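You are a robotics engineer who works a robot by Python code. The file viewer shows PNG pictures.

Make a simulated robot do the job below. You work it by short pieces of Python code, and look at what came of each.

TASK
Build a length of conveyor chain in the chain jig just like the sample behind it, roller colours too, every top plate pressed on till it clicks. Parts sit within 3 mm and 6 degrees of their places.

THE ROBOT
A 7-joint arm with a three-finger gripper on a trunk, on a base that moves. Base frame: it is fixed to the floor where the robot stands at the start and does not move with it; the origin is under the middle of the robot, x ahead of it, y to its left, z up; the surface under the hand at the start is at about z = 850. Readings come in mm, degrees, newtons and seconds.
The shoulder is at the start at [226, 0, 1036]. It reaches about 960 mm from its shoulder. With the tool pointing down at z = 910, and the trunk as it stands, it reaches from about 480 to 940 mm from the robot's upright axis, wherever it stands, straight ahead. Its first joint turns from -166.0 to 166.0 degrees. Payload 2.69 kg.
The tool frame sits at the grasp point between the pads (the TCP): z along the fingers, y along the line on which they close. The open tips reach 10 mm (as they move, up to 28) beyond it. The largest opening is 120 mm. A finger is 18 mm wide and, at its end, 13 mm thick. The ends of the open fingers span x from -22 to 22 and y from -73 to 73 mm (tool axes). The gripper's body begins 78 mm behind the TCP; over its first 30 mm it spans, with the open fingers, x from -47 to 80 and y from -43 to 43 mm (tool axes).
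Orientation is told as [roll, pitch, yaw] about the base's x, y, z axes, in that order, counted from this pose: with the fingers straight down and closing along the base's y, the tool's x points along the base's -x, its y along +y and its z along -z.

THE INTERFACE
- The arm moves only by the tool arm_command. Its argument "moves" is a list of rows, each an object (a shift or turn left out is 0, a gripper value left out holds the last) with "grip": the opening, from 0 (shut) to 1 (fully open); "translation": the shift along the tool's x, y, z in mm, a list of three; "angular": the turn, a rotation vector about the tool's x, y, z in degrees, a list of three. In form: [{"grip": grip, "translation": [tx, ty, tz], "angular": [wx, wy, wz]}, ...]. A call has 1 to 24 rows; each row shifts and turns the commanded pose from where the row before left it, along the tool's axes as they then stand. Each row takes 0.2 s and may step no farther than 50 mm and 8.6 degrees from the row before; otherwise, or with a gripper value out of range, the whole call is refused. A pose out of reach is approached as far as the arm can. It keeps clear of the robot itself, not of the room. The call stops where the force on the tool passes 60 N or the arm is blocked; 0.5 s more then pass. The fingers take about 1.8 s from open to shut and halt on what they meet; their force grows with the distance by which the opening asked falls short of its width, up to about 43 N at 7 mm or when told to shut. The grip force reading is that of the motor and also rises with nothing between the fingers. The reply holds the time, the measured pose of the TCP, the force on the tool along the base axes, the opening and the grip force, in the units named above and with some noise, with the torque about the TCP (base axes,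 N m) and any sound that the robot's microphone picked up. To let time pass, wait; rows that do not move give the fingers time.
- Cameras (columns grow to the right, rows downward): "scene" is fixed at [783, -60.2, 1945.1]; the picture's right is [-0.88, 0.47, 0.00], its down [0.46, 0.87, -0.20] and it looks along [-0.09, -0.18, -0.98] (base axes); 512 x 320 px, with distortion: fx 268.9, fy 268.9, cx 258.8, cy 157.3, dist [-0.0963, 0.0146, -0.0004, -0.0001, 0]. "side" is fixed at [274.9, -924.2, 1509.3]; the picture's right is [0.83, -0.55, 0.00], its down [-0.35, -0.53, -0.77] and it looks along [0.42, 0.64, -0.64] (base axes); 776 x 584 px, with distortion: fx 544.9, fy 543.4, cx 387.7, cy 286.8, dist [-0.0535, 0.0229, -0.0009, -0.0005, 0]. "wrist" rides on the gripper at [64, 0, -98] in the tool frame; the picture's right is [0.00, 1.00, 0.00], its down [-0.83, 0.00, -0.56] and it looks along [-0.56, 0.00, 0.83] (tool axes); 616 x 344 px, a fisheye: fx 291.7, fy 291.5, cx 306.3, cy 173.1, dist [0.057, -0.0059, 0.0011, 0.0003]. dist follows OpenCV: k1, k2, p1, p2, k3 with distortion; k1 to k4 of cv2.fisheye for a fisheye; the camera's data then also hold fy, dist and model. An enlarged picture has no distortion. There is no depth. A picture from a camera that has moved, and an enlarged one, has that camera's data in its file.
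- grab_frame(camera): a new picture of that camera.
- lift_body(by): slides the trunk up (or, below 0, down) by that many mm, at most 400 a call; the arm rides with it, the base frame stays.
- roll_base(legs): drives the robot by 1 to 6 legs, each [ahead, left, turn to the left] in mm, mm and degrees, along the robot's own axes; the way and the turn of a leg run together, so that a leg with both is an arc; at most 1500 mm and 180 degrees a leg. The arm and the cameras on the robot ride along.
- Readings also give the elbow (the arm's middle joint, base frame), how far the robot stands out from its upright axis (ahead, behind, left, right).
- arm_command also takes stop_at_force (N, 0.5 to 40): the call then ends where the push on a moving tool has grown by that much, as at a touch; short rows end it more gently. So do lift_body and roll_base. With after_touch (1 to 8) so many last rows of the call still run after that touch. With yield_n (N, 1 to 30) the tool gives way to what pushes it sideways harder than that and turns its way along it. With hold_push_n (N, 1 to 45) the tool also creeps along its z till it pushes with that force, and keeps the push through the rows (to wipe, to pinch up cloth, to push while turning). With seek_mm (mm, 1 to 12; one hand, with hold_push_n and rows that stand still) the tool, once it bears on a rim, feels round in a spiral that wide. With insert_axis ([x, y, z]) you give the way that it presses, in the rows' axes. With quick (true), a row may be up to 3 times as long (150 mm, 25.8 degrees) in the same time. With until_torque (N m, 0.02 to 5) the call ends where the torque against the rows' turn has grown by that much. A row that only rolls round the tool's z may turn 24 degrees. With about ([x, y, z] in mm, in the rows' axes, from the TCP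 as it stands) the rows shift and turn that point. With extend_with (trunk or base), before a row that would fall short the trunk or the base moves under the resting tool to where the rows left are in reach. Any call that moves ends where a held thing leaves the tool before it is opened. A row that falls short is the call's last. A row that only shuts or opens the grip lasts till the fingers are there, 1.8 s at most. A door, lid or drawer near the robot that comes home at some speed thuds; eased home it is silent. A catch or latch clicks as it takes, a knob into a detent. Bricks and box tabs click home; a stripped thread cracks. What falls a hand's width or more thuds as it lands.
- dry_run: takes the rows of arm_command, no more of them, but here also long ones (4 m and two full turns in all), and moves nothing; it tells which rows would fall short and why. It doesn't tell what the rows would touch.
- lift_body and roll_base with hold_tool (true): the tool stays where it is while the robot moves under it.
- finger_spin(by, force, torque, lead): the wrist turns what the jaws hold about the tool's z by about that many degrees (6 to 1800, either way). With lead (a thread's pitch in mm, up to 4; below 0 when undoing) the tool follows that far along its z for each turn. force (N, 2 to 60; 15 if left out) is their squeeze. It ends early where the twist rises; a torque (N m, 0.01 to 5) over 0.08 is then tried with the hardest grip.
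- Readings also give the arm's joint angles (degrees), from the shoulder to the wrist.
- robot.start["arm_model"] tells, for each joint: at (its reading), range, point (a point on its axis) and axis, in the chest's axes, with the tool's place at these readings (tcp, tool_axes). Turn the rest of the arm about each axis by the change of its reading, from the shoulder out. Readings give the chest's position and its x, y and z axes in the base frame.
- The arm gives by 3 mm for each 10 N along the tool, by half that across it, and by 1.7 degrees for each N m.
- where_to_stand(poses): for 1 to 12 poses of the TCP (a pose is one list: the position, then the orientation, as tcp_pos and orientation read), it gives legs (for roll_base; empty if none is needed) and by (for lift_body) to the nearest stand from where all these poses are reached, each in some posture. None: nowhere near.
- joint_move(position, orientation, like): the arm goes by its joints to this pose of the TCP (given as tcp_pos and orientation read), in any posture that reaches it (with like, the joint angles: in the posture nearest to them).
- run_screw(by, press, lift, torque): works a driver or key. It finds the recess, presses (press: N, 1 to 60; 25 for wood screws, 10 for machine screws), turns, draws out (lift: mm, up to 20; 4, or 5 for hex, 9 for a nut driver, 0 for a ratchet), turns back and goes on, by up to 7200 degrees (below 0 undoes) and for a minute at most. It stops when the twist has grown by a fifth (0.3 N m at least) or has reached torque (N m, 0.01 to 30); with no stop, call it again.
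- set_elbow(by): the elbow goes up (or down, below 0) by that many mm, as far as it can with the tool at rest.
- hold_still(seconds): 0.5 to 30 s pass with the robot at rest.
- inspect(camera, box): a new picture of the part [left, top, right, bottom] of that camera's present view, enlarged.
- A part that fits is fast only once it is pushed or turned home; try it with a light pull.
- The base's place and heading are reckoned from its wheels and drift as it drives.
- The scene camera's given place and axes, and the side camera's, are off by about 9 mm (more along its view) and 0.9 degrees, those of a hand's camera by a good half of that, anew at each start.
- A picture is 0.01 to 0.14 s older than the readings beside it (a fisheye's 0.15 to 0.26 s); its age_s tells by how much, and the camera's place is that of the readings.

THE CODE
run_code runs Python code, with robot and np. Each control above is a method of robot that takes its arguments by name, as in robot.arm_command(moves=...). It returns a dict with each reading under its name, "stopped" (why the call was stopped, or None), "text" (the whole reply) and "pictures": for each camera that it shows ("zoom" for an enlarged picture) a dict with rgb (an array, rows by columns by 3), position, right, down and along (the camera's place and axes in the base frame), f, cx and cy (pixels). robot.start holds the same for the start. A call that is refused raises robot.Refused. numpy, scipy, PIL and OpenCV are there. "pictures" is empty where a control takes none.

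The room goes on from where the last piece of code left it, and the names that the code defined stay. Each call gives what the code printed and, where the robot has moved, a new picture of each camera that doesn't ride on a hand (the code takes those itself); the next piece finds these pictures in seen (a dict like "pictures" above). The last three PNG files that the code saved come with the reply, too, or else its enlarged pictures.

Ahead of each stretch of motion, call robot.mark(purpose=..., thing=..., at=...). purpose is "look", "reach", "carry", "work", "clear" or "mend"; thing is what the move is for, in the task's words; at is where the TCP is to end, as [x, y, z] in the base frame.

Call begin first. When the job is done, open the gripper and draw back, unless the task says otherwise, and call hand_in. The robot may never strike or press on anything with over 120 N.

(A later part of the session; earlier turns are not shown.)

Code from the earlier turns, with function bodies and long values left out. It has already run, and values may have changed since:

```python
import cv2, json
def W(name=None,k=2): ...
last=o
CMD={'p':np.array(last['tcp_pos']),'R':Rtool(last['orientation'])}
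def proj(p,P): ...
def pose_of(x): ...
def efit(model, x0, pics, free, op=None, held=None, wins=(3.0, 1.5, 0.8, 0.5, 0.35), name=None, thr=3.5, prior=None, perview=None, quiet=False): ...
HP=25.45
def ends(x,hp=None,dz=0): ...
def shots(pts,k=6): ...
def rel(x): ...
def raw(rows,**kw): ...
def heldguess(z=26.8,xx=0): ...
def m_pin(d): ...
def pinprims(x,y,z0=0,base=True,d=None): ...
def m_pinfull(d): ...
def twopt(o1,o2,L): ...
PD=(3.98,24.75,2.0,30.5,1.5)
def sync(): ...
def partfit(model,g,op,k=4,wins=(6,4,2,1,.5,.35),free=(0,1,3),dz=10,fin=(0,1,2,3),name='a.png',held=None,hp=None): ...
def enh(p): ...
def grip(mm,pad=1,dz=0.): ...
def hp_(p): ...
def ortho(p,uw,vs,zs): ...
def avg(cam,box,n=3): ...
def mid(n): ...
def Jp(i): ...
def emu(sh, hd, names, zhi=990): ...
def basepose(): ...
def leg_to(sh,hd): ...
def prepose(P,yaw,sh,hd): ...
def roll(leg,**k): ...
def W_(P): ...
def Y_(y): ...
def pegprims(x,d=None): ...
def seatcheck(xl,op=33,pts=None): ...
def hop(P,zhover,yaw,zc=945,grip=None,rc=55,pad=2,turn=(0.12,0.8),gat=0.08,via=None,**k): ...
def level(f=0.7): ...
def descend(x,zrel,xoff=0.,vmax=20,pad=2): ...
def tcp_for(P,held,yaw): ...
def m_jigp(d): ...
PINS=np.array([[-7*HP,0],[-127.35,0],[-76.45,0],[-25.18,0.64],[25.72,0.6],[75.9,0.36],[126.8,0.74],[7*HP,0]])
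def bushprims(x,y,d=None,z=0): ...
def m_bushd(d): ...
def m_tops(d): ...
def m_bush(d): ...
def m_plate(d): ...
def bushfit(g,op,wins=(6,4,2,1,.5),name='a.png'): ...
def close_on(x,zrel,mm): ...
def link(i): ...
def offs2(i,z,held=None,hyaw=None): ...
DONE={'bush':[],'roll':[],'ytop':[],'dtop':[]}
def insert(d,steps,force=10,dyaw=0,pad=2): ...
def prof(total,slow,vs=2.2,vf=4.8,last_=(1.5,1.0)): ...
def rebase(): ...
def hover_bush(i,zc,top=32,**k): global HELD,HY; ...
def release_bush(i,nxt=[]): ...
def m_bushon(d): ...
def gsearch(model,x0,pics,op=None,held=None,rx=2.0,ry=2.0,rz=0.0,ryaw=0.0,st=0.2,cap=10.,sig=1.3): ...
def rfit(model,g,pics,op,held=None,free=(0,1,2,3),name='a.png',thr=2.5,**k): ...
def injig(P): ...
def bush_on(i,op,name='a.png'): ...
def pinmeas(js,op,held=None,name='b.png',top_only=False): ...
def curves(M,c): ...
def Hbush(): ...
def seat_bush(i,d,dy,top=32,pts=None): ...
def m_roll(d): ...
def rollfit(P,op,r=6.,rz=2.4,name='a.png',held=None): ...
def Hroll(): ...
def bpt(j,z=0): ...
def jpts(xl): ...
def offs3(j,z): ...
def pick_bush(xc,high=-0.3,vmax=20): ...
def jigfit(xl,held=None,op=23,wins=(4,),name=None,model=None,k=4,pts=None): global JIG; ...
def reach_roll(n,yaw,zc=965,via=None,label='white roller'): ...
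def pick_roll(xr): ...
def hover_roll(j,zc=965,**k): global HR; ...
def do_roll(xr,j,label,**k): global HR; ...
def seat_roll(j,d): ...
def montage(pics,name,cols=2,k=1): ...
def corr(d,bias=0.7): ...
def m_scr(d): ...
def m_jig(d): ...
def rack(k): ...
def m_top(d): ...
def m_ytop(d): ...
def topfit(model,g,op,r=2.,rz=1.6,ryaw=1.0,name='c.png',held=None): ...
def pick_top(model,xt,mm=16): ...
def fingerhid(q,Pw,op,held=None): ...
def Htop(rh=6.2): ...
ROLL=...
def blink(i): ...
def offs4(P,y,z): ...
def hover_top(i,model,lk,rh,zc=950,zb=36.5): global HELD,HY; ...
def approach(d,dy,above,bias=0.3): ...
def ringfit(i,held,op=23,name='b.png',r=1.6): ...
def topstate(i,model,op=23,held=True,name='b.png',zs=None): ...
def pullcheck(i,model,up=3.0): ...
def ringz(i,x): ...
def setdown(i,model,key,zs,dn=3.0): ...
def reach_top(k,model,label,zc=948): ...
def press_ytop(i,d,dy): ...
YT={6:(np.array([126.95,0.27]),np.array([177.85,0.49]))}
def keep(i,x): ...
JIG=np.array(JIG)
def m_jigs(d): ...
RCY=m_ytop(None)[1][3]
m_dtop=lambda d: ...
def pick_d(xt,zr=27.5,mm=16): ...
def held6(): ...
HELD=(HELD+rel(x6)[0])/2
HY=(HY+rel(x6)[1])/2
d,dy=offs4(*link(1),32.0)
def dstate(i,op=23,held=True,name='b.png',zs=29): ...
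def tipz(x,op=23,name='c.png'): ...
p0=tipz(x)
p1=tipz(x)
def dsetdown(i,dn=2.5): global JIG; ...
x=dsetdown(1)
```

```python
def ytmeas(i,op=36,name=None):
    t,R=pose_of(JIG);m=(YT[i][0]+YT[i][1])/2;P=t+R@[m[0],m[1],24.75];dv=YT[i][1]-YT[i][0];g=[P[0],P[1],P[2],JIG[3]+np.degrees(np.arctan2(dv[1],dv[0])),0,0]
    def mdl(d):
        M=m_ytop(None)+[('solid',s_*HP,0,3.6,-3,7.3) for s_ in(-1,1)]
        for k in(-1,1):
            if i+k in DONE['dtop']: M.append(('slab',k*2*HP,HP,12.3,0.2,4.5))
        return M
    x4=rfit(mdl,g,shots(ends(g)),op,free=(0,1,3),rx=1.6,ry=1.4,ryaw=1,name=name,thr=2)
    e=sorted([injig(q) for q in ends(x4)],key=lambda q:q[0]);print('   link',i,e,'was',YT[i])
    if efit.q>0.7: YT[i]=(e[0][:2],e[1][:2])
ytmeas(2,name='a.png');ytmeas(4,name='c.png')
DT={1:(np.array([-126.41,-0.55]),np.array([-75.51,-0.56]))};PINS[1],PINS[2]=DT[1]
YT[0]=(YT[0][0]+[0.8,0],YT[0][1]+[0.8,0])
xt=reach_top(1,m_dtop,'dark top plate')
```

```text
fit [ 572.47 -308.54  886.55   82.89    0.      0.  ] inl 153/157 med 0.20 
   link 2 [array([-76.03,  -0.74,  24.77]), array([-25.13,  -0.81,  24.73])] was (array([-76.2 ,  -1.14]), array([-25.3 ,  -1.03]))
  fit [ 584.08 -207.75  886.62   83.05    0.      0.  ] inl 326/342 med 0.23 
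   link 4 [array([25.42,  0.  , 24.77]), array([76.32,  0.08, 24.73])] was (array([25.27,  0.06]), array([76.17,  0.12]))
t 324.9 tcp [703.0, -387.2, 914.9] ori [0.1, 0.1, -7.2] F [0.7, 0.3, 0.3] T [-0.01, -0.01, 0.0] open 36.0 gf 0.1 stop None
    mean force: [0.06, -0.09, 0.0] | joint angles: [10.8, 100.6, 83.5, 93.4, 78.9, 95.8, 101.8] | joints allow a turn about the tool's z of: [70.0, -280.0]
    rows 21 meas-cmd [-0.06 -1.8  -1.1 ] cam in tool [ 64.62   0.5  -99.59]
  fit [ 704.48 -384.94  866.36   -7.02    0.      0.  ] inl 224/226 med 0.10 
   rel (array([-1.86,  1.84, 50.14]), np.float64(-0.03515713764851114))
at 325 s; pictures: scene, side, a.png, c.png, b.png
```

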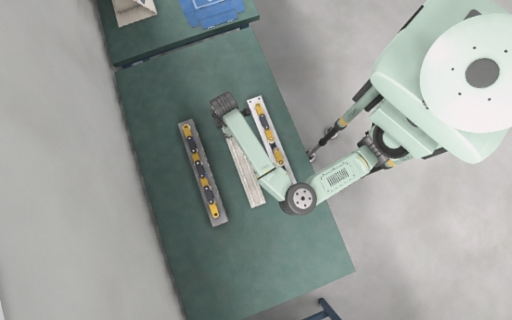

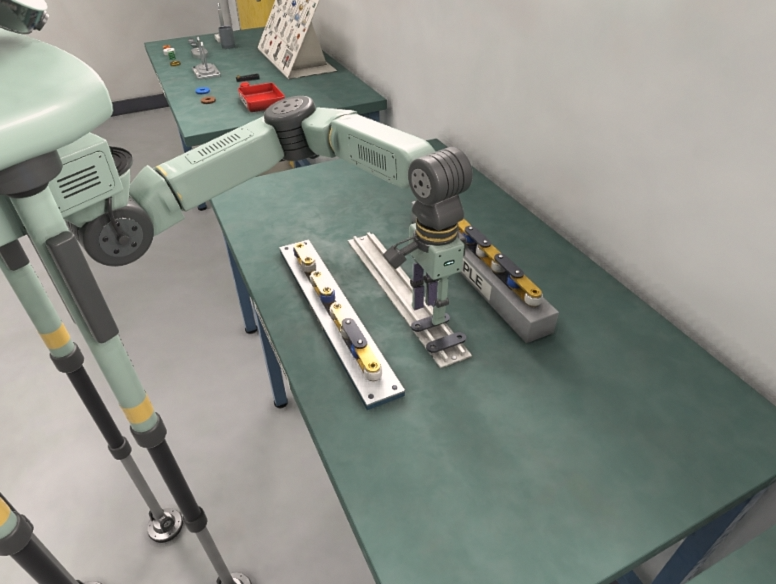

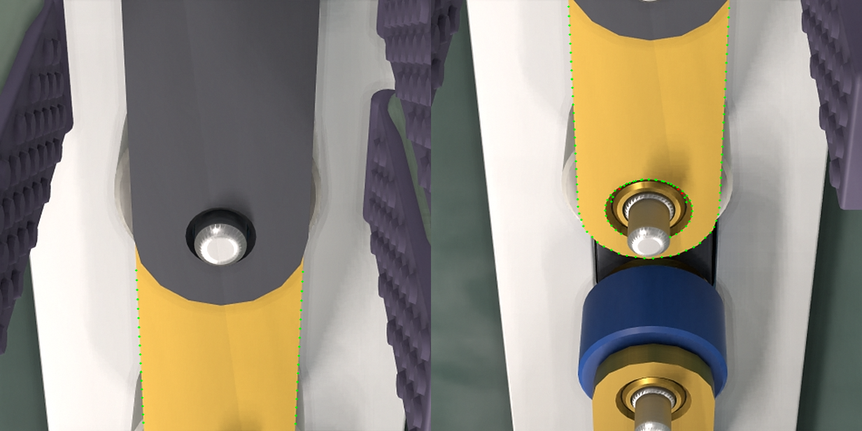

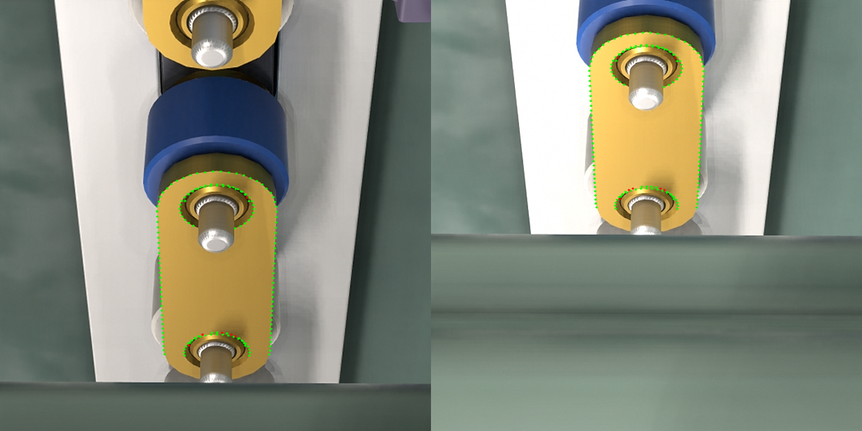

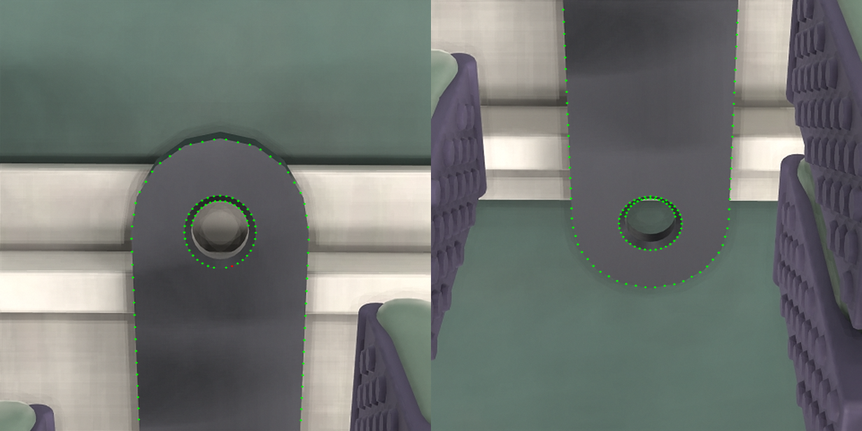

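```python
def m_jigs(d):
    M=m_jig(d)
    for i in range(8): M.append(('solid',PINS[i][0],PINS[i][1],3.9,0,32.5 if 0<i<7 else 21))
    for i in DONE['bush']:
        M.append(('slab',(2*i-6)*HP,HP,12.9,-0.5,4.5))
        for j in(i,i+1): M.append(('solid',PINS[j][0],PINS[j][1],7.0,0,24.0))
    for j in DONE['roll']:
        M.append(('solid',ROLL[j][0],ROLL[j][1],15.3,3.5,17.5))
    for i in DONE['ytop']:
        M.append(('slab',(2*i-6)*HP,HP,12.9,19.5,24.0))
        if i in YT:
            for e_ in YT[i]: M.append(('circ',e_[0],e_[1],RCY,24.75,'all'))
    for i in DONE['dtop']:
        M.append(('slab',(2*i-6)*HP,HP,12.9,24,28.3))
        if i in DT:
            for e_ in DT[i]: M.append(('circ',e_[0],e_[1],4.63,28.95,'all'))
    return M
HELD,HY=pick_d(xt,zr=27.3);print(HELD,HY)
assert 21<last['opening']<24 and HELD[2]<28.8
P,y=link(3);robot.mark(purpose='carry',thing='dark top plate',at=[float(P[0]),float(P[1]),float(P[2]+32+32)])
hover_top(3,m_dtop,link,3.73,zb=36.5);d,dy=offs4(*link(3),32.0)
```

```text
t 325.8 tcp [705.8, -384.5, 893.3] ori [0.1, 0.1, -7.2] F [-0.8, 0.1, 0.4] T [0.0, 0.01, 0.01] open 36.0 gf 0.2 stop None
    mean force: [-0.16, 0.22, -0.07] | joint angles: [10.4, 99.0, 85.2, 94.2, 80.5, 94.1, 101.9] | joints allow a turn about the tool's z of: [70.0, -280.0]
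    rows 4 meas-cmd [ 0.74 -0.72 -0.16] cam in tool [ 64.32  -1.08 -98.19]
  fit [ 704.77 -384.78  864.83   -7.      0.      0.  ] inl 211/217 med 0.12 
   rel (array([ 0.78,  0.3 , 28.74]), np.float64(-0.11137114991561248))
t 327.0 tcp [705.0, -385.4, 891.7] ori [0.1, 0.1, -7.2] F [0.5, 1.1, 3.2] T [0.06, 0.01, -0.03] open 23.1 gf 42.0 stop None
    mean force: [0.38, 0.29, 0.82] | joint angles: [10.6, 99.0, 85.3, 94.1, 80.6, 94.1, 101.8] | joints allow a turn about the tool's z of: [70.0, -280.0]
  fit [ 702.84 -386.32  866.36   -7.18    0.      0.  ] inl 160/168 med 0.13 
   rel (array([ 0.28, -0.26, 26.99]), np.float64(-0.19433526101293808))
opening 23.1
[ 0.28 -0.26 26.99] -0.19433526101293808
t 331.3 tcp [579.7, -256.6, 929.8] ori [0.5, -0.2, 83.9] F [-0.2, 0.1, -0.3] T [0.01, 0.0, 0.01] open 23.1 gf 41.6 stop None
    mean force: [0.24, 0.3, -0.29] | joint angles: [-13.3, 108.7, 76.7, 127.6, 66.9, 89.0, -0.2] | joints allow a turn about the tool's z of: [180.0, -180.0]
    rows 21 meas-cmd [1.6  0.94 0.28] cam in tool [ 66.04   0.01 -99.43]
  fit [ 579.37 -258.38  862.28   82.79    0.01   -0.16] inl 327/339 med 0.39 
  fit [ 579.67 -258.57  904.95   83.74    0.      0.  ] inl 165/170 med 0.28 
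   rel (array([ 0.47, -0.24, 26.51]), np.float64(-0.23279030151024926))
   moved in hand [ 0.18  0.02 -0.47]
   target - held (jig axes) [ 0.34 -0.07 -5.99] dyaw -0.19
at 331 s; pictures: scene, side, a.png, b.png
```

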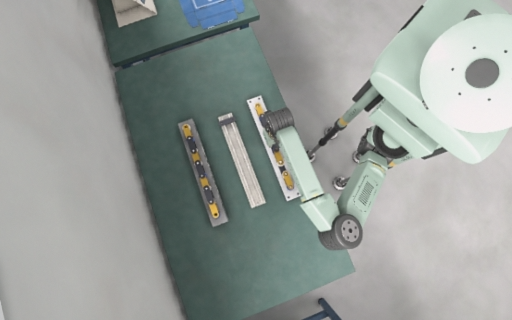

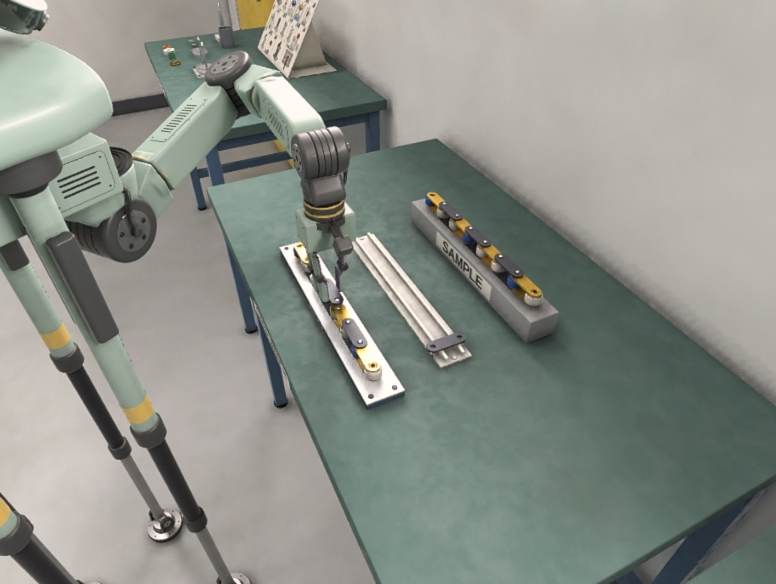

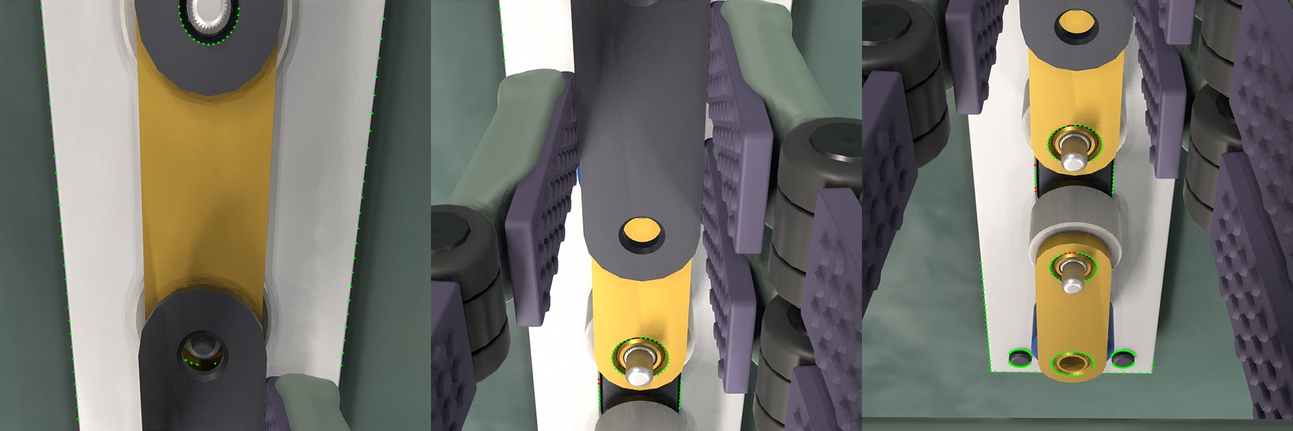

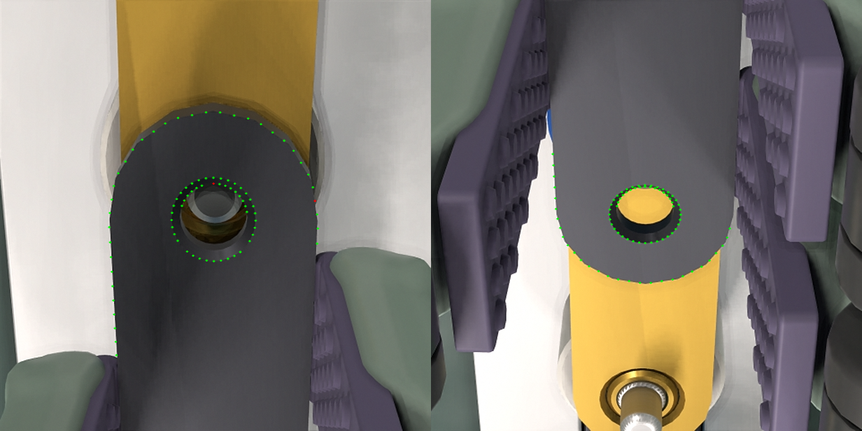

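```python
def press_dtop(i,d,dy):
    approach(d,dy,1.0,bias=0.3)
    jigfit((2*i-6)*HP,held=Htop(3.73),op=23,wins=(2,));d,dy=offs4(*link(i),32.0)
    g=heldguess(z=HELD[2],xx=HELD[0]);g[3]+=HY
    pics=shots(ends(g),k=6);t,R=pose_of(JIG);out=[]
    for q,j in zip(pics,(i,i+1)):
        im=q['rgb'].copy();a=np.linspace(0,2*np.pi,24,endpoint=False)
        for (r_,z_) in ((2.0,32.0),(3.5,30.5)):
            for u,v in proj(q,t+np.c_[PINS[j][0]+r_*np.cos(a),PINS[j][1]+r_*np.sin(a),np.full(24,z_)]@R.T): cv2.circle(im,(int(u),int(v)),1,(255,0,0),-1)
        out.append(im[158:458,158:458].repeat(2,0).repeat(2,1))
    montage(out,'c.png',cols=2)
    assert np.hypot(*d[:2])<1.5 and -3.5<d[2]
    robot.mark(purpose='work',thing='dark top plate',at=[float(v) for v in CMD['p']+[0,0,d[2]-7.2]])
    a_=max(-d[2],1.0);o=insert(d*0.8,[a_/2,a_/2]+[1.4]*5+[1.25]*13,force=25,pad=0,dyaw=0.5*dy)
    x=dstate(i);tipz(x,name=None);return x,o
x,o=press_dtop(3,d,dy)
```

```text
t 332.4 tcp [577.6, -258.2, 926.2] ori [0.3, -0.4, 83.8] F [0.0, -0.6, -0.7] T [0.0, -0.01, 0.02] open 23.1 gf 41.9 stop None
    mean force: [-0.3, 0.12, -0.35] | joint angles: [-13.3, 108.4, 77.3, 128.2, 67.5, 88.5, -0.4] | joints allow a turn about the tool's z of: [180.0, -170.0]
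    rows 5 meas-cmd [-0.93 -1.05  1.67] cam in tool [ 63.15   0.12 -98.14]
  fit [ 578.2  -258.35  862.27   82.82   -0.     -0.13] inl 322/330 med 0.38 
   target - held (jig axes) [-0.26 -1.26 -0.8 ] dyaw -0.17
t 336.2 tcp [579.7, -258.4, 918.8] ori [0.4, -0.4, 83.7] F [-2.1, 2.2, 2.3] T [-0.04, 0.09, -0.05] open 23.1 gf 42.0 stop stopped in row 17: the force on the tool changed by as much as was asked; the commanded pose now lies on the row's line, as far along as the tool got
    joint angles: [-13.1, 107.9, 78.5, 128.3, 68.4, 87.9, -0.2] | joints allow a turn about the tool's z of: [180.0, -180.0] | heard: snap | stopped in row 17: the force on the tool changed by as much as was asked; the commanded pose now lies on the row's line, as far along as the tool got
  fit [ 579.11 -258.31  861.86   83.06    0.02   -0.07] inl 267/278 med 0.46 
  fit [ 579.66 -258.35  891.19   83.86    0.      0.  ] inl 153/162 med 0.26 
   top face over jig [ 0.06 -0.54 29.32] ends [array([-25.26,  -0.91,  28.88]), array([25.63, -0.19, 29.12])] in hand [ 0.39 -0.24 26.68]
  fit [ 579.65 -258.1   893.26   83.86    0.      0.  ] inl 32/38 med 0.41 
   pin tips over the plate face by 2.08 xy [-0.01  0.25]
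at 336 s; pictures: scene, side, c.png, a.png, b.png
```

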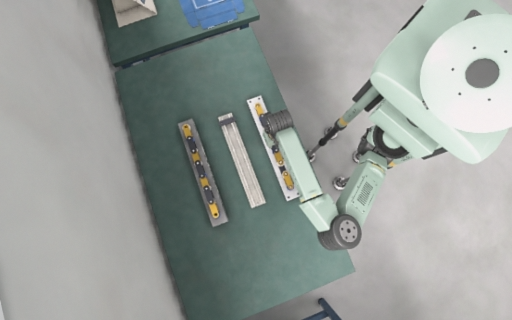

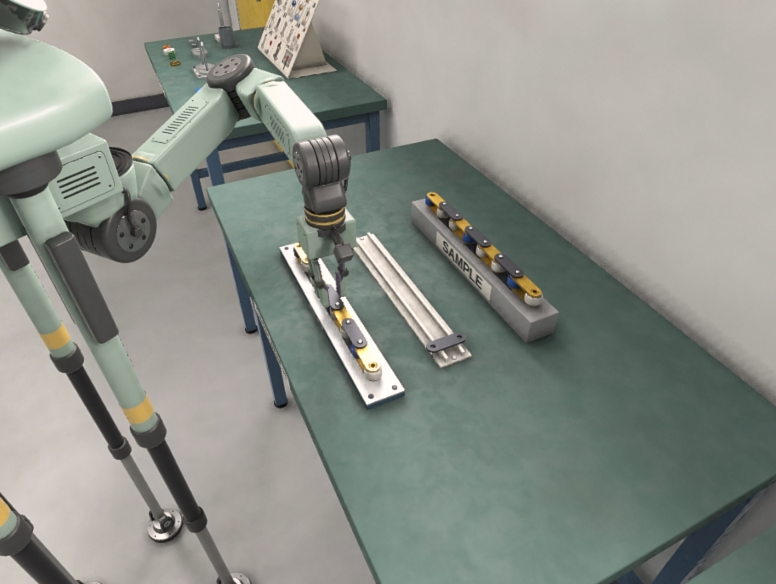

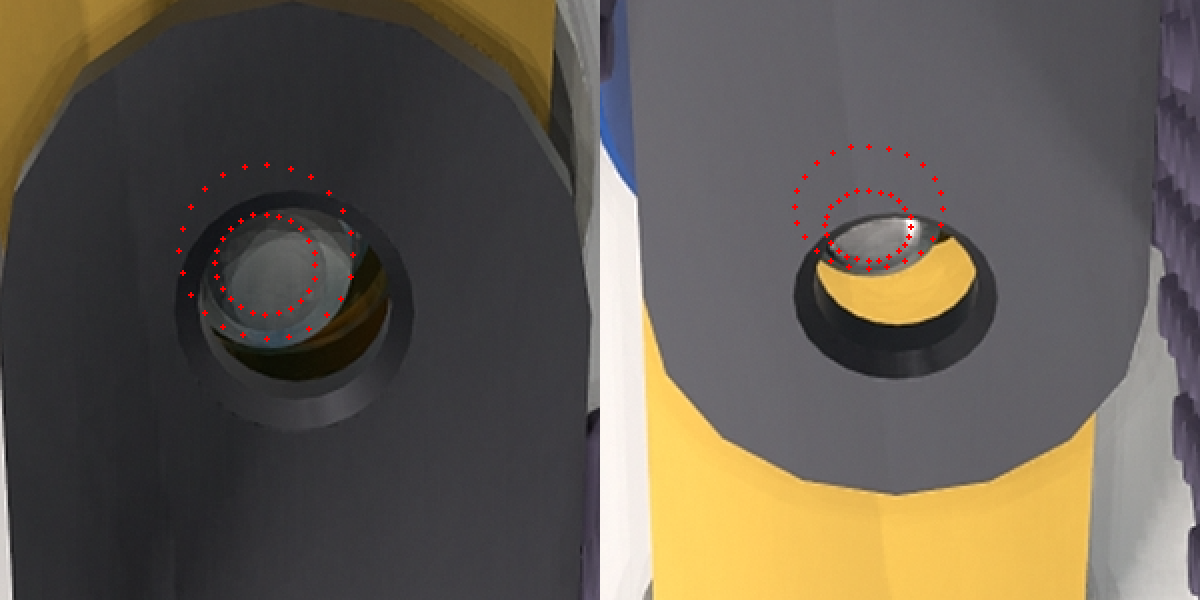

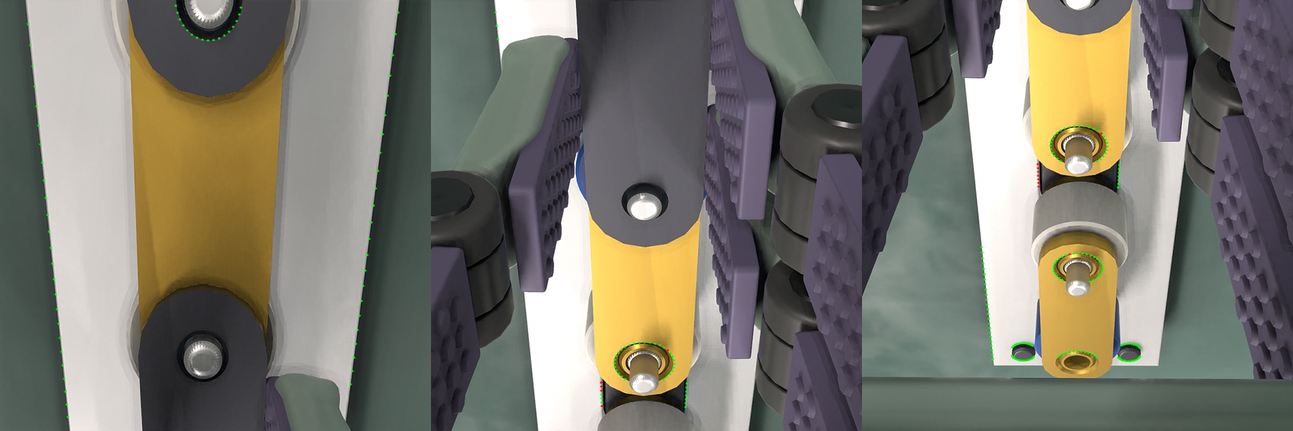

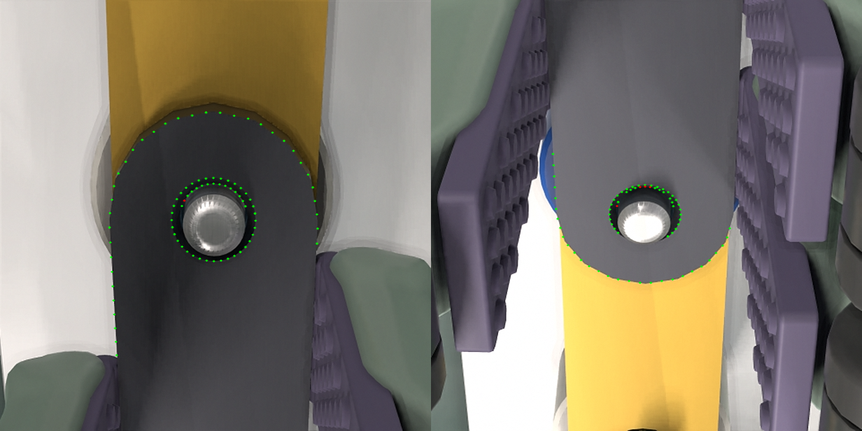

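```python
def dpull(i):
    global JIG
    J0=np.array(JIG);z0=last['tcp_pos'][2]
    o=raw([{'translation':[0,0,-1.25]},{'translation':[0,0,-1.25]}]+[{'translation':[0,0,0]}]*3,stop_at_force=10)
    g=heldguess(z=HELD[2],xx=HELD[0]);g[3]+=HY
    mdl=lambda d:m_dtop(None)+[('solid',s_*HP,0,3.4,-3,3.0) for s_ in(-1,1)]
    x=rfit(mdl,g,shots(ends(g)),23,rx=1.4,ry=1.4,rz=2.8,ryaw=0.5,name='b.png',thr=1.5);print('   in hand',rel(x)[0],'face over jig',injig(x))
    tipz(x);return x
x=dpull(3)
```

```text
t 337.4 tcp [579.2, -258.3, 918.5] ori [0.5, -0.4, 83.5] F [-2.1, 2.1, -4.9] T [0.09, 0.17, -0.07] open 23.1 gf 42.1 stop None
    mean force: [-2.48, 1.43, -4.57] | joint angles: [-13.0, 108.0, 78.4, 128.1, 68.3, 88.1, 0.0] | joints allow a turn about the tool's z of: [180.0, -180.0]
  fit [ 579.82 -258.32  892.18   83.51    0.      0.  ] inl 155/162 med 0.32 
   in hand [ 0.43 -0.23 26.59] face over jig [ 0.11 -0.7  30.32]
  fit [ 579.79 -258.15  894.39   83.51    0.      0.  ] inl 32/38 med 0.38 
   pin tips over the plate face by 2.21 xy [-0.03  0.17]
at 337 s; pictures: scene, side, b.png, c.png
```

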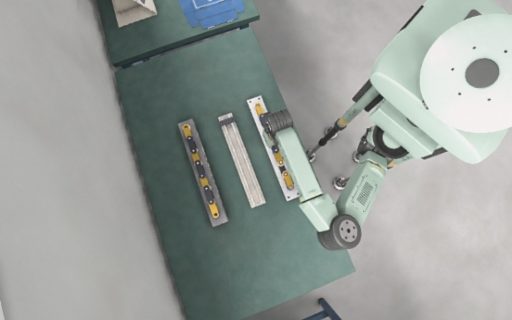

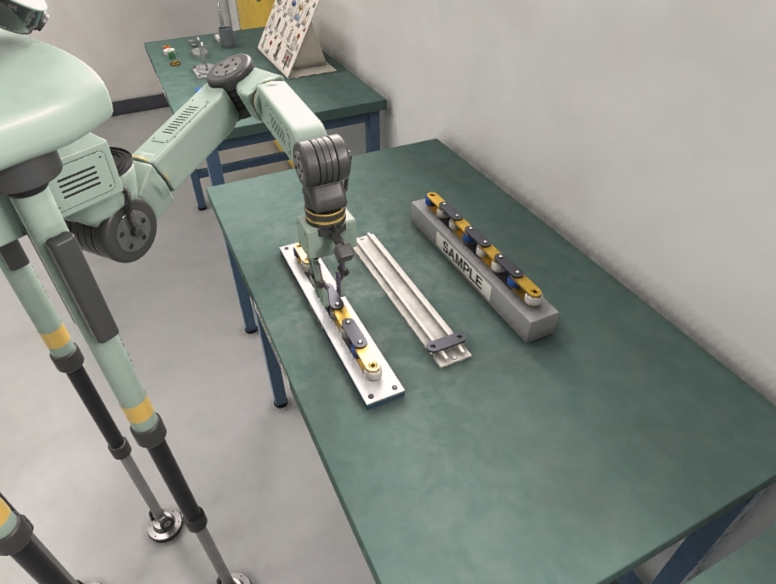

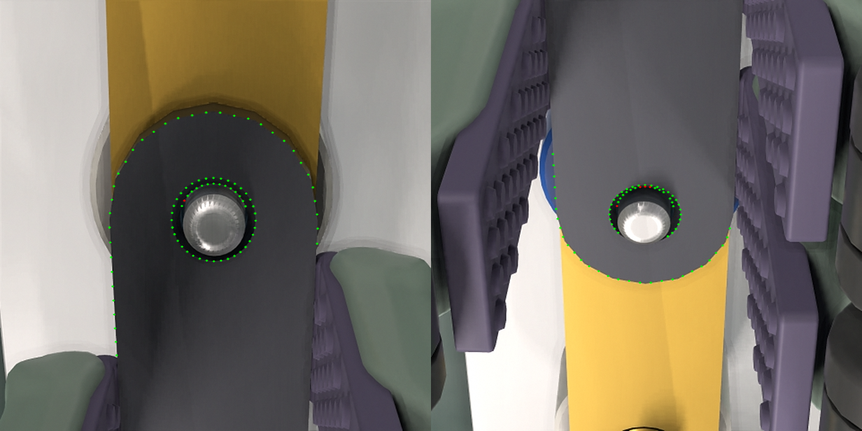

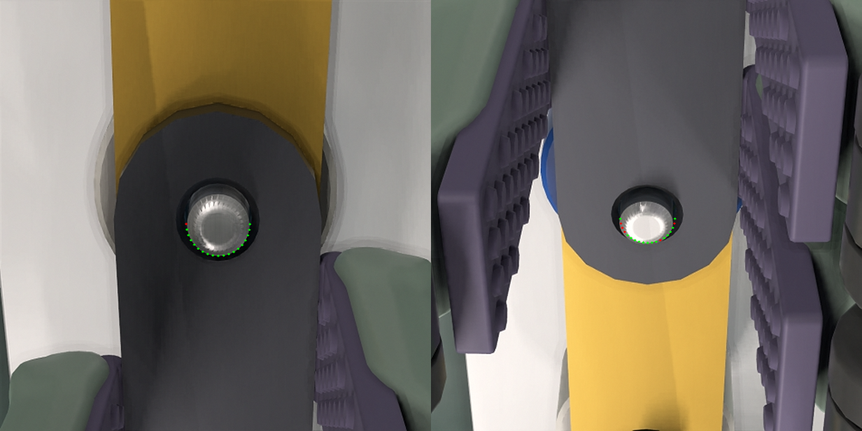

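```python
x=dsetdown(3,dn=2.6);tipz(x,36,name=None)
e=sorted([injig(q) for q in ends(x)],key=lambda q:q[0]);DT[3]=(e[0][:2],e[1][:2]);PINS[3],PINS[4]=DT[3]
ytmeas(4);ytmeas(6)
jigfit(0,op=36,wins=(2,))
ytmeas(4);ytmeas(6)
pinmeas([5,6],36,top_only=True)
```

```text
t 338.1 tcp [578.8, -258.0, 917.9] ori [0.5, -0.3, 83.5] F [-2.9, 2.1, -1.9] T [0.02, 0.18, -0.1] open 23.1 gf 41.7 stop None
    joint angles: [-13.1, 107.9, 78.5, 128.2, 68.4, 87.9, 0.0] | joints allow a turn about the tool's z of: [180.0, -180.0]
t 339.1 tcp [580.9, -258.4, 917.8] ori [0.0, -0.1, 83.5] F [0.3, -0.4, -0.5] T [0.03, -0.01, -0.01] open 36.6 gf 0.0 stop None
    mean force: [-0.93, 0.57, -0.23] | joint angles: [-13.2, 108.0, 78.4, 128.4, 68.8, 87.7, -0.2] | joints allow a turn about the tool's z of: [180.0, -180.0]
  fit [ 578.51 -259.06  862.05   82.96    0.06   -0.12] inl 293/331 med 0.49 
  fit [ 578.52 -258.79  861.96   82.95    0.02   -0.1 ] inl 332/365 med 0.37 
  fit [ 579.13 -258.41  890.93   83.44    0.      0.  ] inl 202/211 med 0.14 
   top face over jig [ 0.5  -0.54 28.97] ends [array([-24.92,  -0.76,  28.92]), array([25.98, -0.33, 28.9 ])] in hand [-0.37  1.19 27.31]
  fit [ 579.11 -258.12  892.95   83.44    0.      0.  ] inl 32/38 med 0.36 
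   pin tips over the plate face by 2.02 xy [-0.02  0.29]
  fit [ 585.05 -208.53  886.8    83.24    0.      0.  ] inl 151/155 med 0.26 
   link 4 [array([25.27, -0.44, 24.8 ]), array([76.17, -0.18, 24.7 ])] was (array([25.42,  0.  ]), array([76.32,  0.08]))
  fit [ 596.94 -107.36  886.98   83.15    0.      0.  ] inl 281/300 med 0.29 
   link 6 [array([127.14,   0.22,  24.8 ]), array([178.04,   0.4 ,  24.7 ])] was (array([126.95,   0.27]), array([177.85,   0.49]))
  fit [ 578.52 -258.78  861.92   82.96    0.01   -0.1 ] inl 413/419 med 0.25 
  fit [ 585.05 -208.47  886.76   83.24    0.      0.  ] inl 151/155 med 0.21 
   link 4 [array([25.33, -0.44, 24.79]), array([76.23, -0.18, 24.71])] was (array([25.27, -0.44]), array([76.17, -0.18]))
  fit [ 596.93 -107.28  886.93   83.16    0.      0.  ] inl 280/300 med 0.26 
   link 6 [array([127.21,   0.22,  24.79]), array([178.11,   0.41,  24.71])] was (array([127.14,   0.22]), array([178.04,   0.4 ]))
  fit [ 588.03 -182.94  862.05   82.96    0.      0.  ] inl 31/36 med 0.62 
   pin 5 [76.43 -0.14] was [76.61  0.05]
  fit [ 593.9  -132.61  862.13   82.96    0.      0.  ] inl 34/36 med 0.29 
   pin 6 [127.1    0.21] was [127.5  -0.1]
at 339 s; pictures: scene, side, c.png, a.png, b.png
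```

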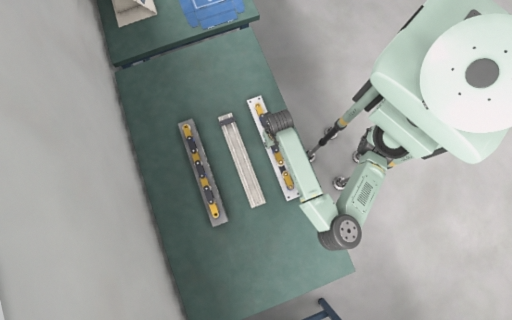

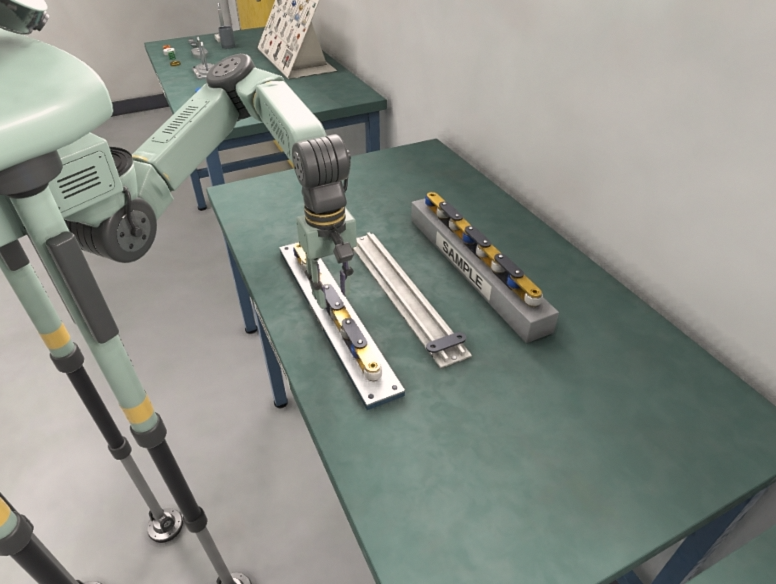

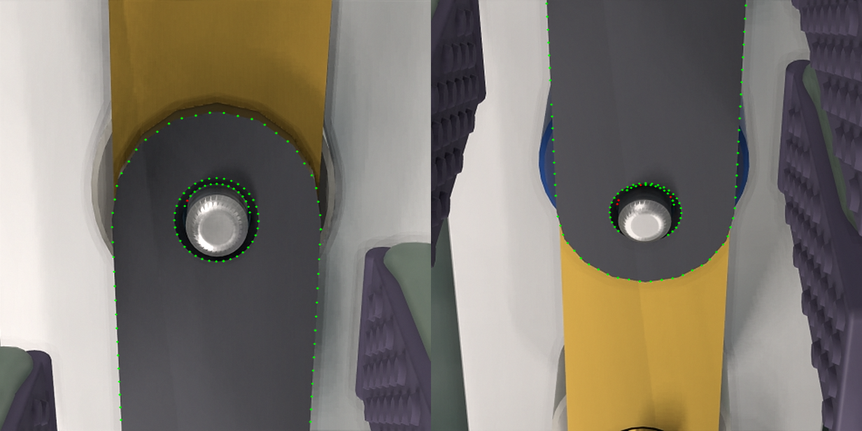

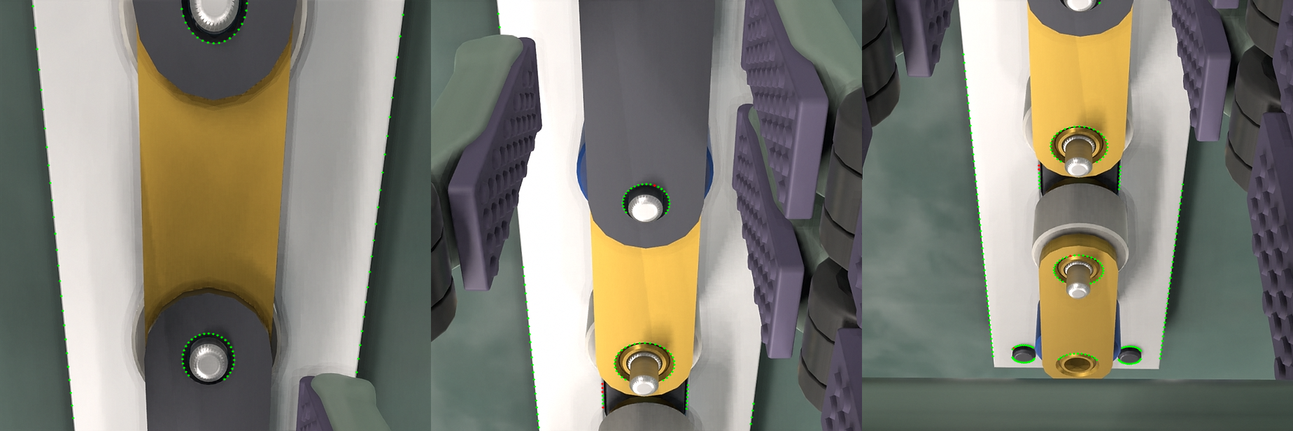

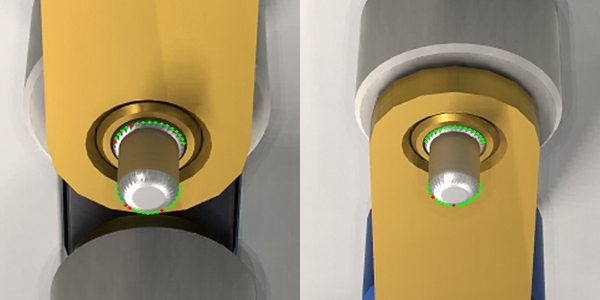

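```python
xt=reach_top(0,m_dtop,'dark top plate');W('c.png')
```

```text
t 343.4 tcp [695.3, -439.9, 915.9] ori [-0.1, -0.2, -6.8] F [-0.3, 0.4, -0.1] T [-0.02, -0.04, 0.01] open 36.6 gf 0.0 stop None
    mean force: [-0.22, -0.23, 0.35] | joint angles: [19.3, 99.3, 83.2, 86.5, 81.3, 97.0, 99.9] | joints allow a turn about the tool's z of: [70.0, -280.0]
    rows 21 meas-cmd [-1.56  0.78 -0.1 ] cam in tool [ 64.05   0.11 -97.52]
  fit [ 697.8  -438.58  865.53   -7.02    0.      0.  ] inl 221/227 med 0.09 
   rel (array([-1.81,  1.34, 50.07]), np.float64(-0.46340006689383983))
at 343 s; pictures: scene, side, b.png, c.png
```

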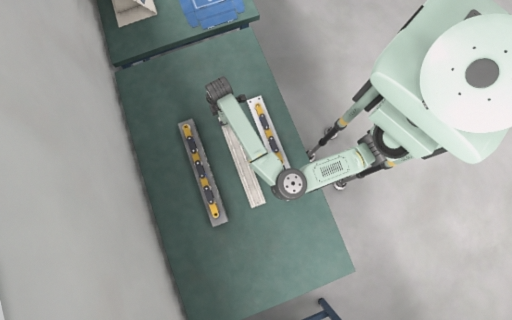

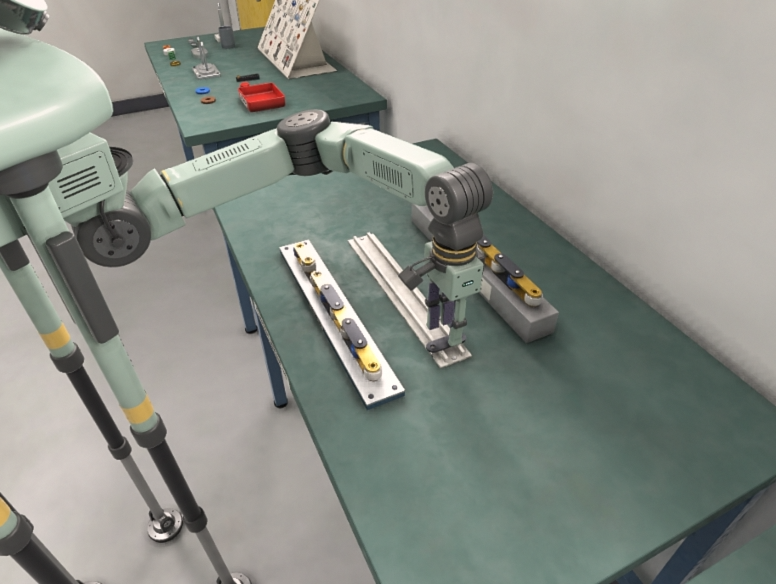

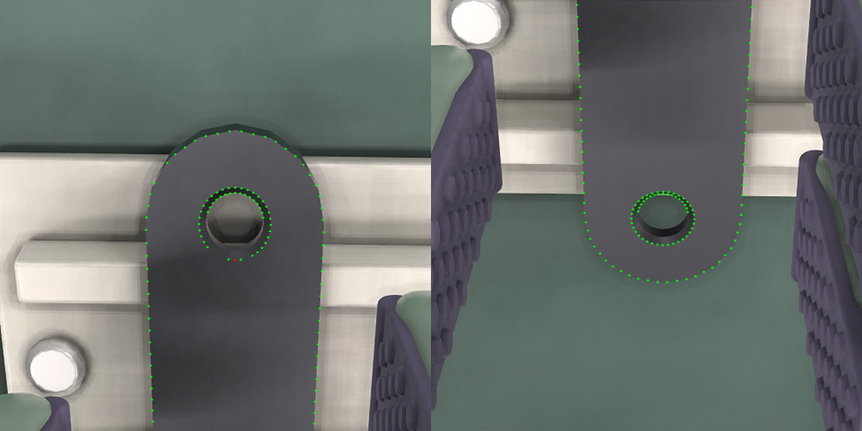

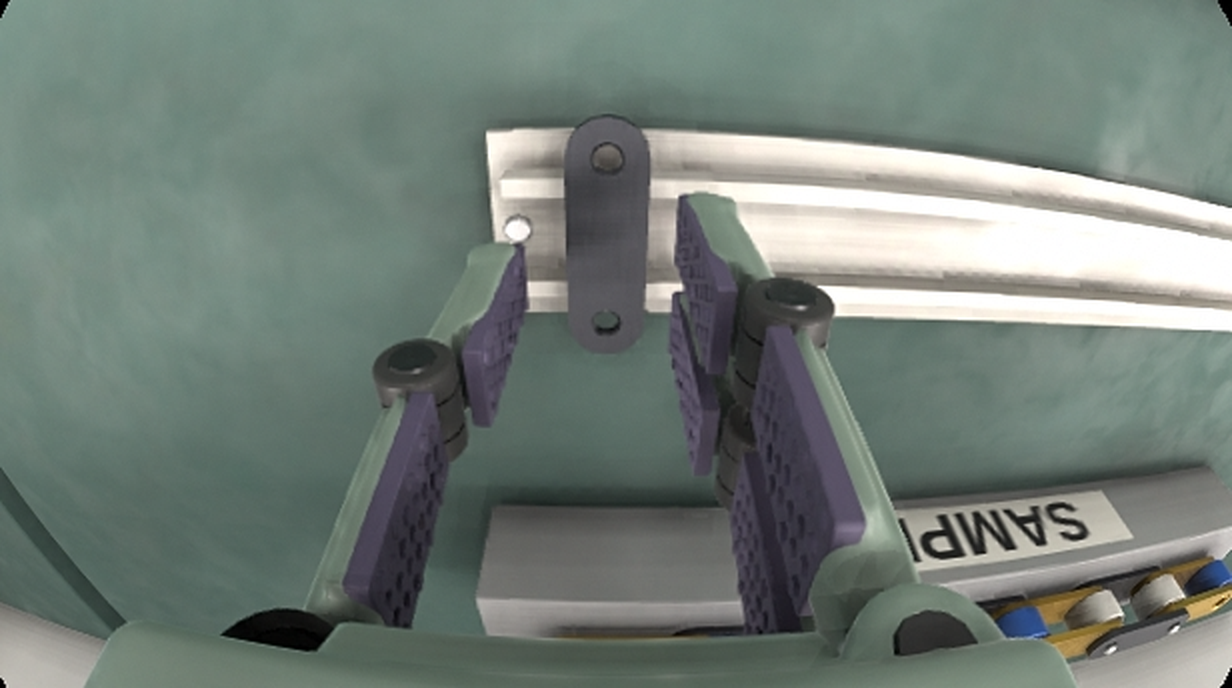

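```python
HELD,HY=pick_d(xt,zr=27.5);print(HELD,HY)
assert 21<last['opening']<24 and HELD[2]<28.8
P,y=link(5);robot.mark(purpose='carry',thing='dark top plate',at=[float(P[0]),float(P[1]),float(P[2]+32+32)])
hover_top(5,m_dtop,link,3.73,zb=36.5);d,dy=offs4(*link(5),32.0)
```

```text
t 344.3 tcp [699.0, -439.4, 893.1] ori [-0.1, -0.3, -7.4] F [0.4, 0.5, 0.3] T [0.0, -0.01, -0.01] open 36.6 gf 0.1 stop None
    mean force: [0.15, 0.12, -0.31] | joint angles: [18.9, 97.7, 84.8, 87.2, 82.8, 95.3, 100.6] | joints allow a turn about the tool's z of: [70.0, -280.0]
    rows 4 meas-cmd [-0.1   0.29 -0.64] cam in tool [ 64.5    0.36 -97.64]
  fit [ 697.64 -438.99  864.59   -7.11    0.      0.  ] inl 213/219 med 0.13 
   rel (array([ 1.02, -0.18, 28.13]), np.float64(0.054923116389119286))
t 345.9 tcp [698.8, -440.6, 894.0] ori [-0.1, -0.2, -7.3] F [-0.2, -1.0, 0.0] T [0.02, 0.0, -0.01] open 23.2 gf 41.5 stop None
    mean force: [0.37, -0.05, 0.09] | joint angles: [19.0, 97.7, 84.8, 87.1, 82.8, 95.4, 100.5] | joints allow a turn about the tool's z of: [70.0, -280.0]
  fit [ 697.35 -439.42  865.75   -7.21    0.      0.  ] inl 162/168 med 0.14 
   rel (array([ 1.12, -0.23, 27.55]), np.float64(-0.1759792725151499))
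opening 23.2
[ 1.12 -0.23 27.55] -0.1759792725151499
t 350.2 tcp [590.0, -157.6, 930.0] ori [-0.1, 0.0, 83.5] F [-0.4, 0.0, -1.3] T [0.02, 0.01, 0.01] open 23.2 gf 41.2 stop None
    mean force: [0.07, 0.32, -0.71] | joint angles: [-32.1, 104.4, 71.8, 133.9, 67.2, 92.6, 11.9] | joints allow a turn about the tool's z of: [160.0, -190.0]
    rows 21 meas-cmd [-0.87 -0.96 -0.34] cam in tool [ 64.1    0.58 -98.7 ]
  fit [ 577.32 -259.24  862.16   82.85    0.02   -0.13] inl 274/278 med 0.51 
  fit [ 589.59 -158.52  902.88   83.3     0.      0.  ] inl 162/168 med 0.17 
   rel (array([ 1.  , -0.22, 27.89]), np.float64(-0.28433596257859506))
   moved in hand [-0.11  0.01  0.34]
   target - held (jig axes) [ 0.39 -0.31 -4.63] dyaw -0.16
at 350 s; pictures: scene, side, a.png, b.png
```

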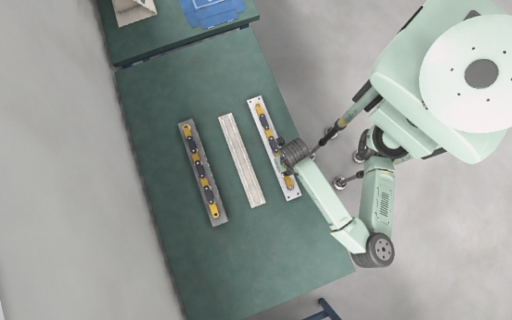

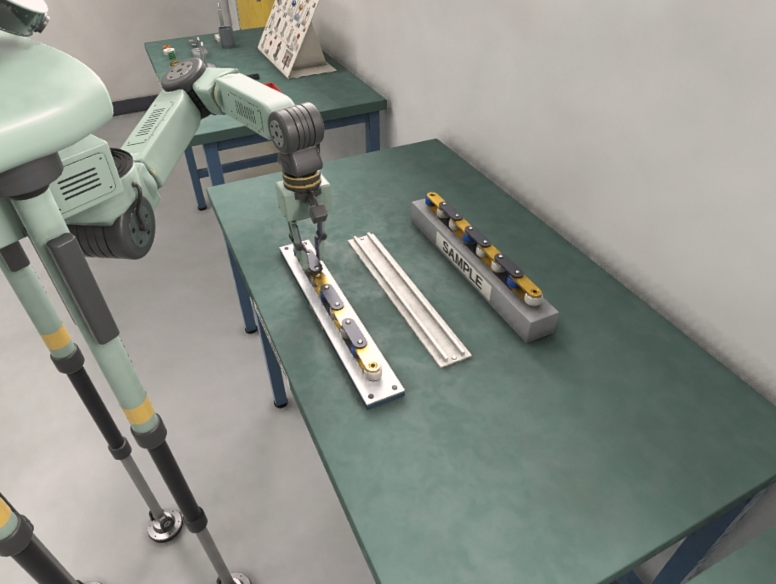

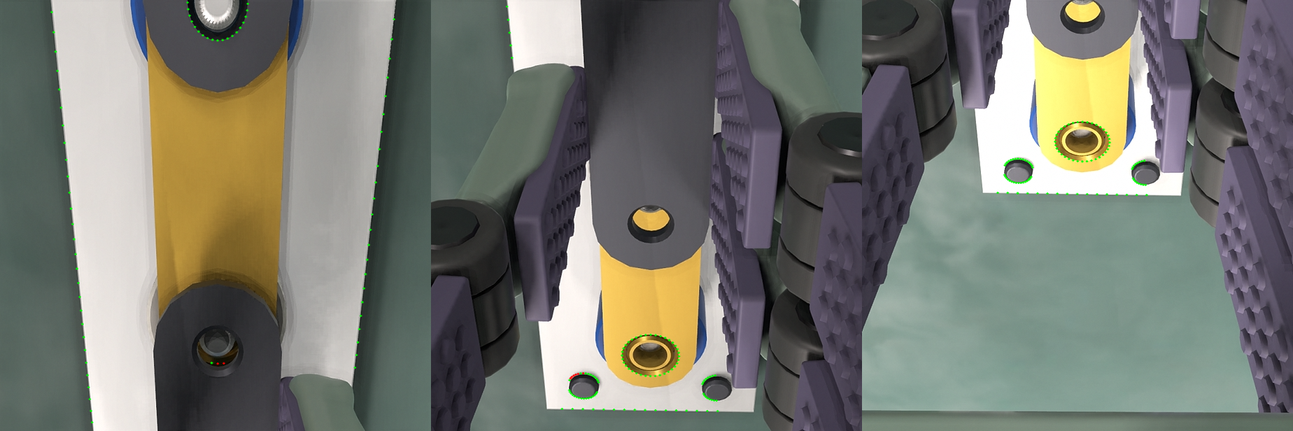

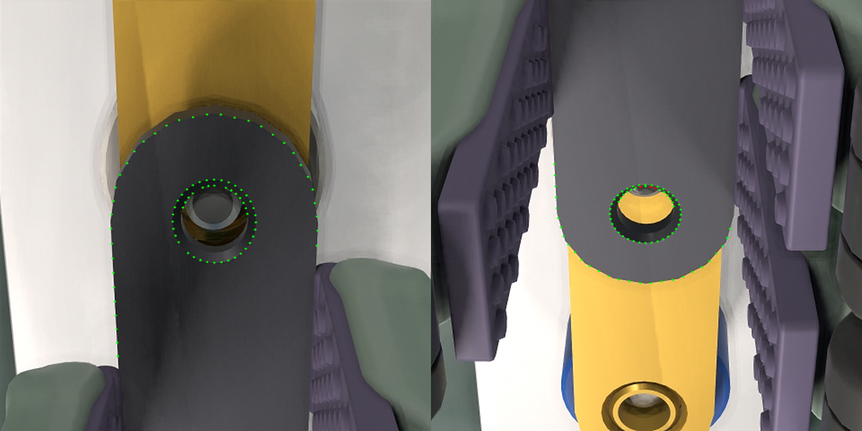

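```python
x,o=press_dtop(5,d,dy)
```

```text
t 351.1 tcp [590.2, -157.9, 925.8] ori [-0.1, 0.0, 83.4] F [0.4, 0.3, -1.1] T [-0.02, 0.01, 0.0] open 23.2 gf 41.3 stop None
    mean force: [-0.18, 0.03, -0.19] | joint angles: [-32.0, 104.2, 72.4, 134.2, 67.7, 92.2, 11.6] | joints allow a turn about the tool's z of: [160.0, -190.0]
    rows 4 meas-cmd [-0.23 -1.25 -0.91] cam in tool [ 63.71   0.61 -99.3 ]
  fit [ 577.72 -258.18  862.63   83.      0.04   -0.12] inl 278/276 med 0.44 
   target - held (jig axes) [ 1.47 -0.5  -0.54] dyaw -0.17
Traceback (most recent call last):
  File "code131", line 1, in <module>
    x,o=press_dtop(5,d,dy)
        ~~~~~~~~~~^^^^^^^^
  File "code126", line 12, in press_dtop
    assert np.hypot(*d[:2])<1.5 and -3.5<d[2]
           ^^^^^^^^^^^^^^^^^^^^^^^^^^^^^^^^^^
AssertionError
at 351 s; pictures: scene, side, a.png, c.png
```

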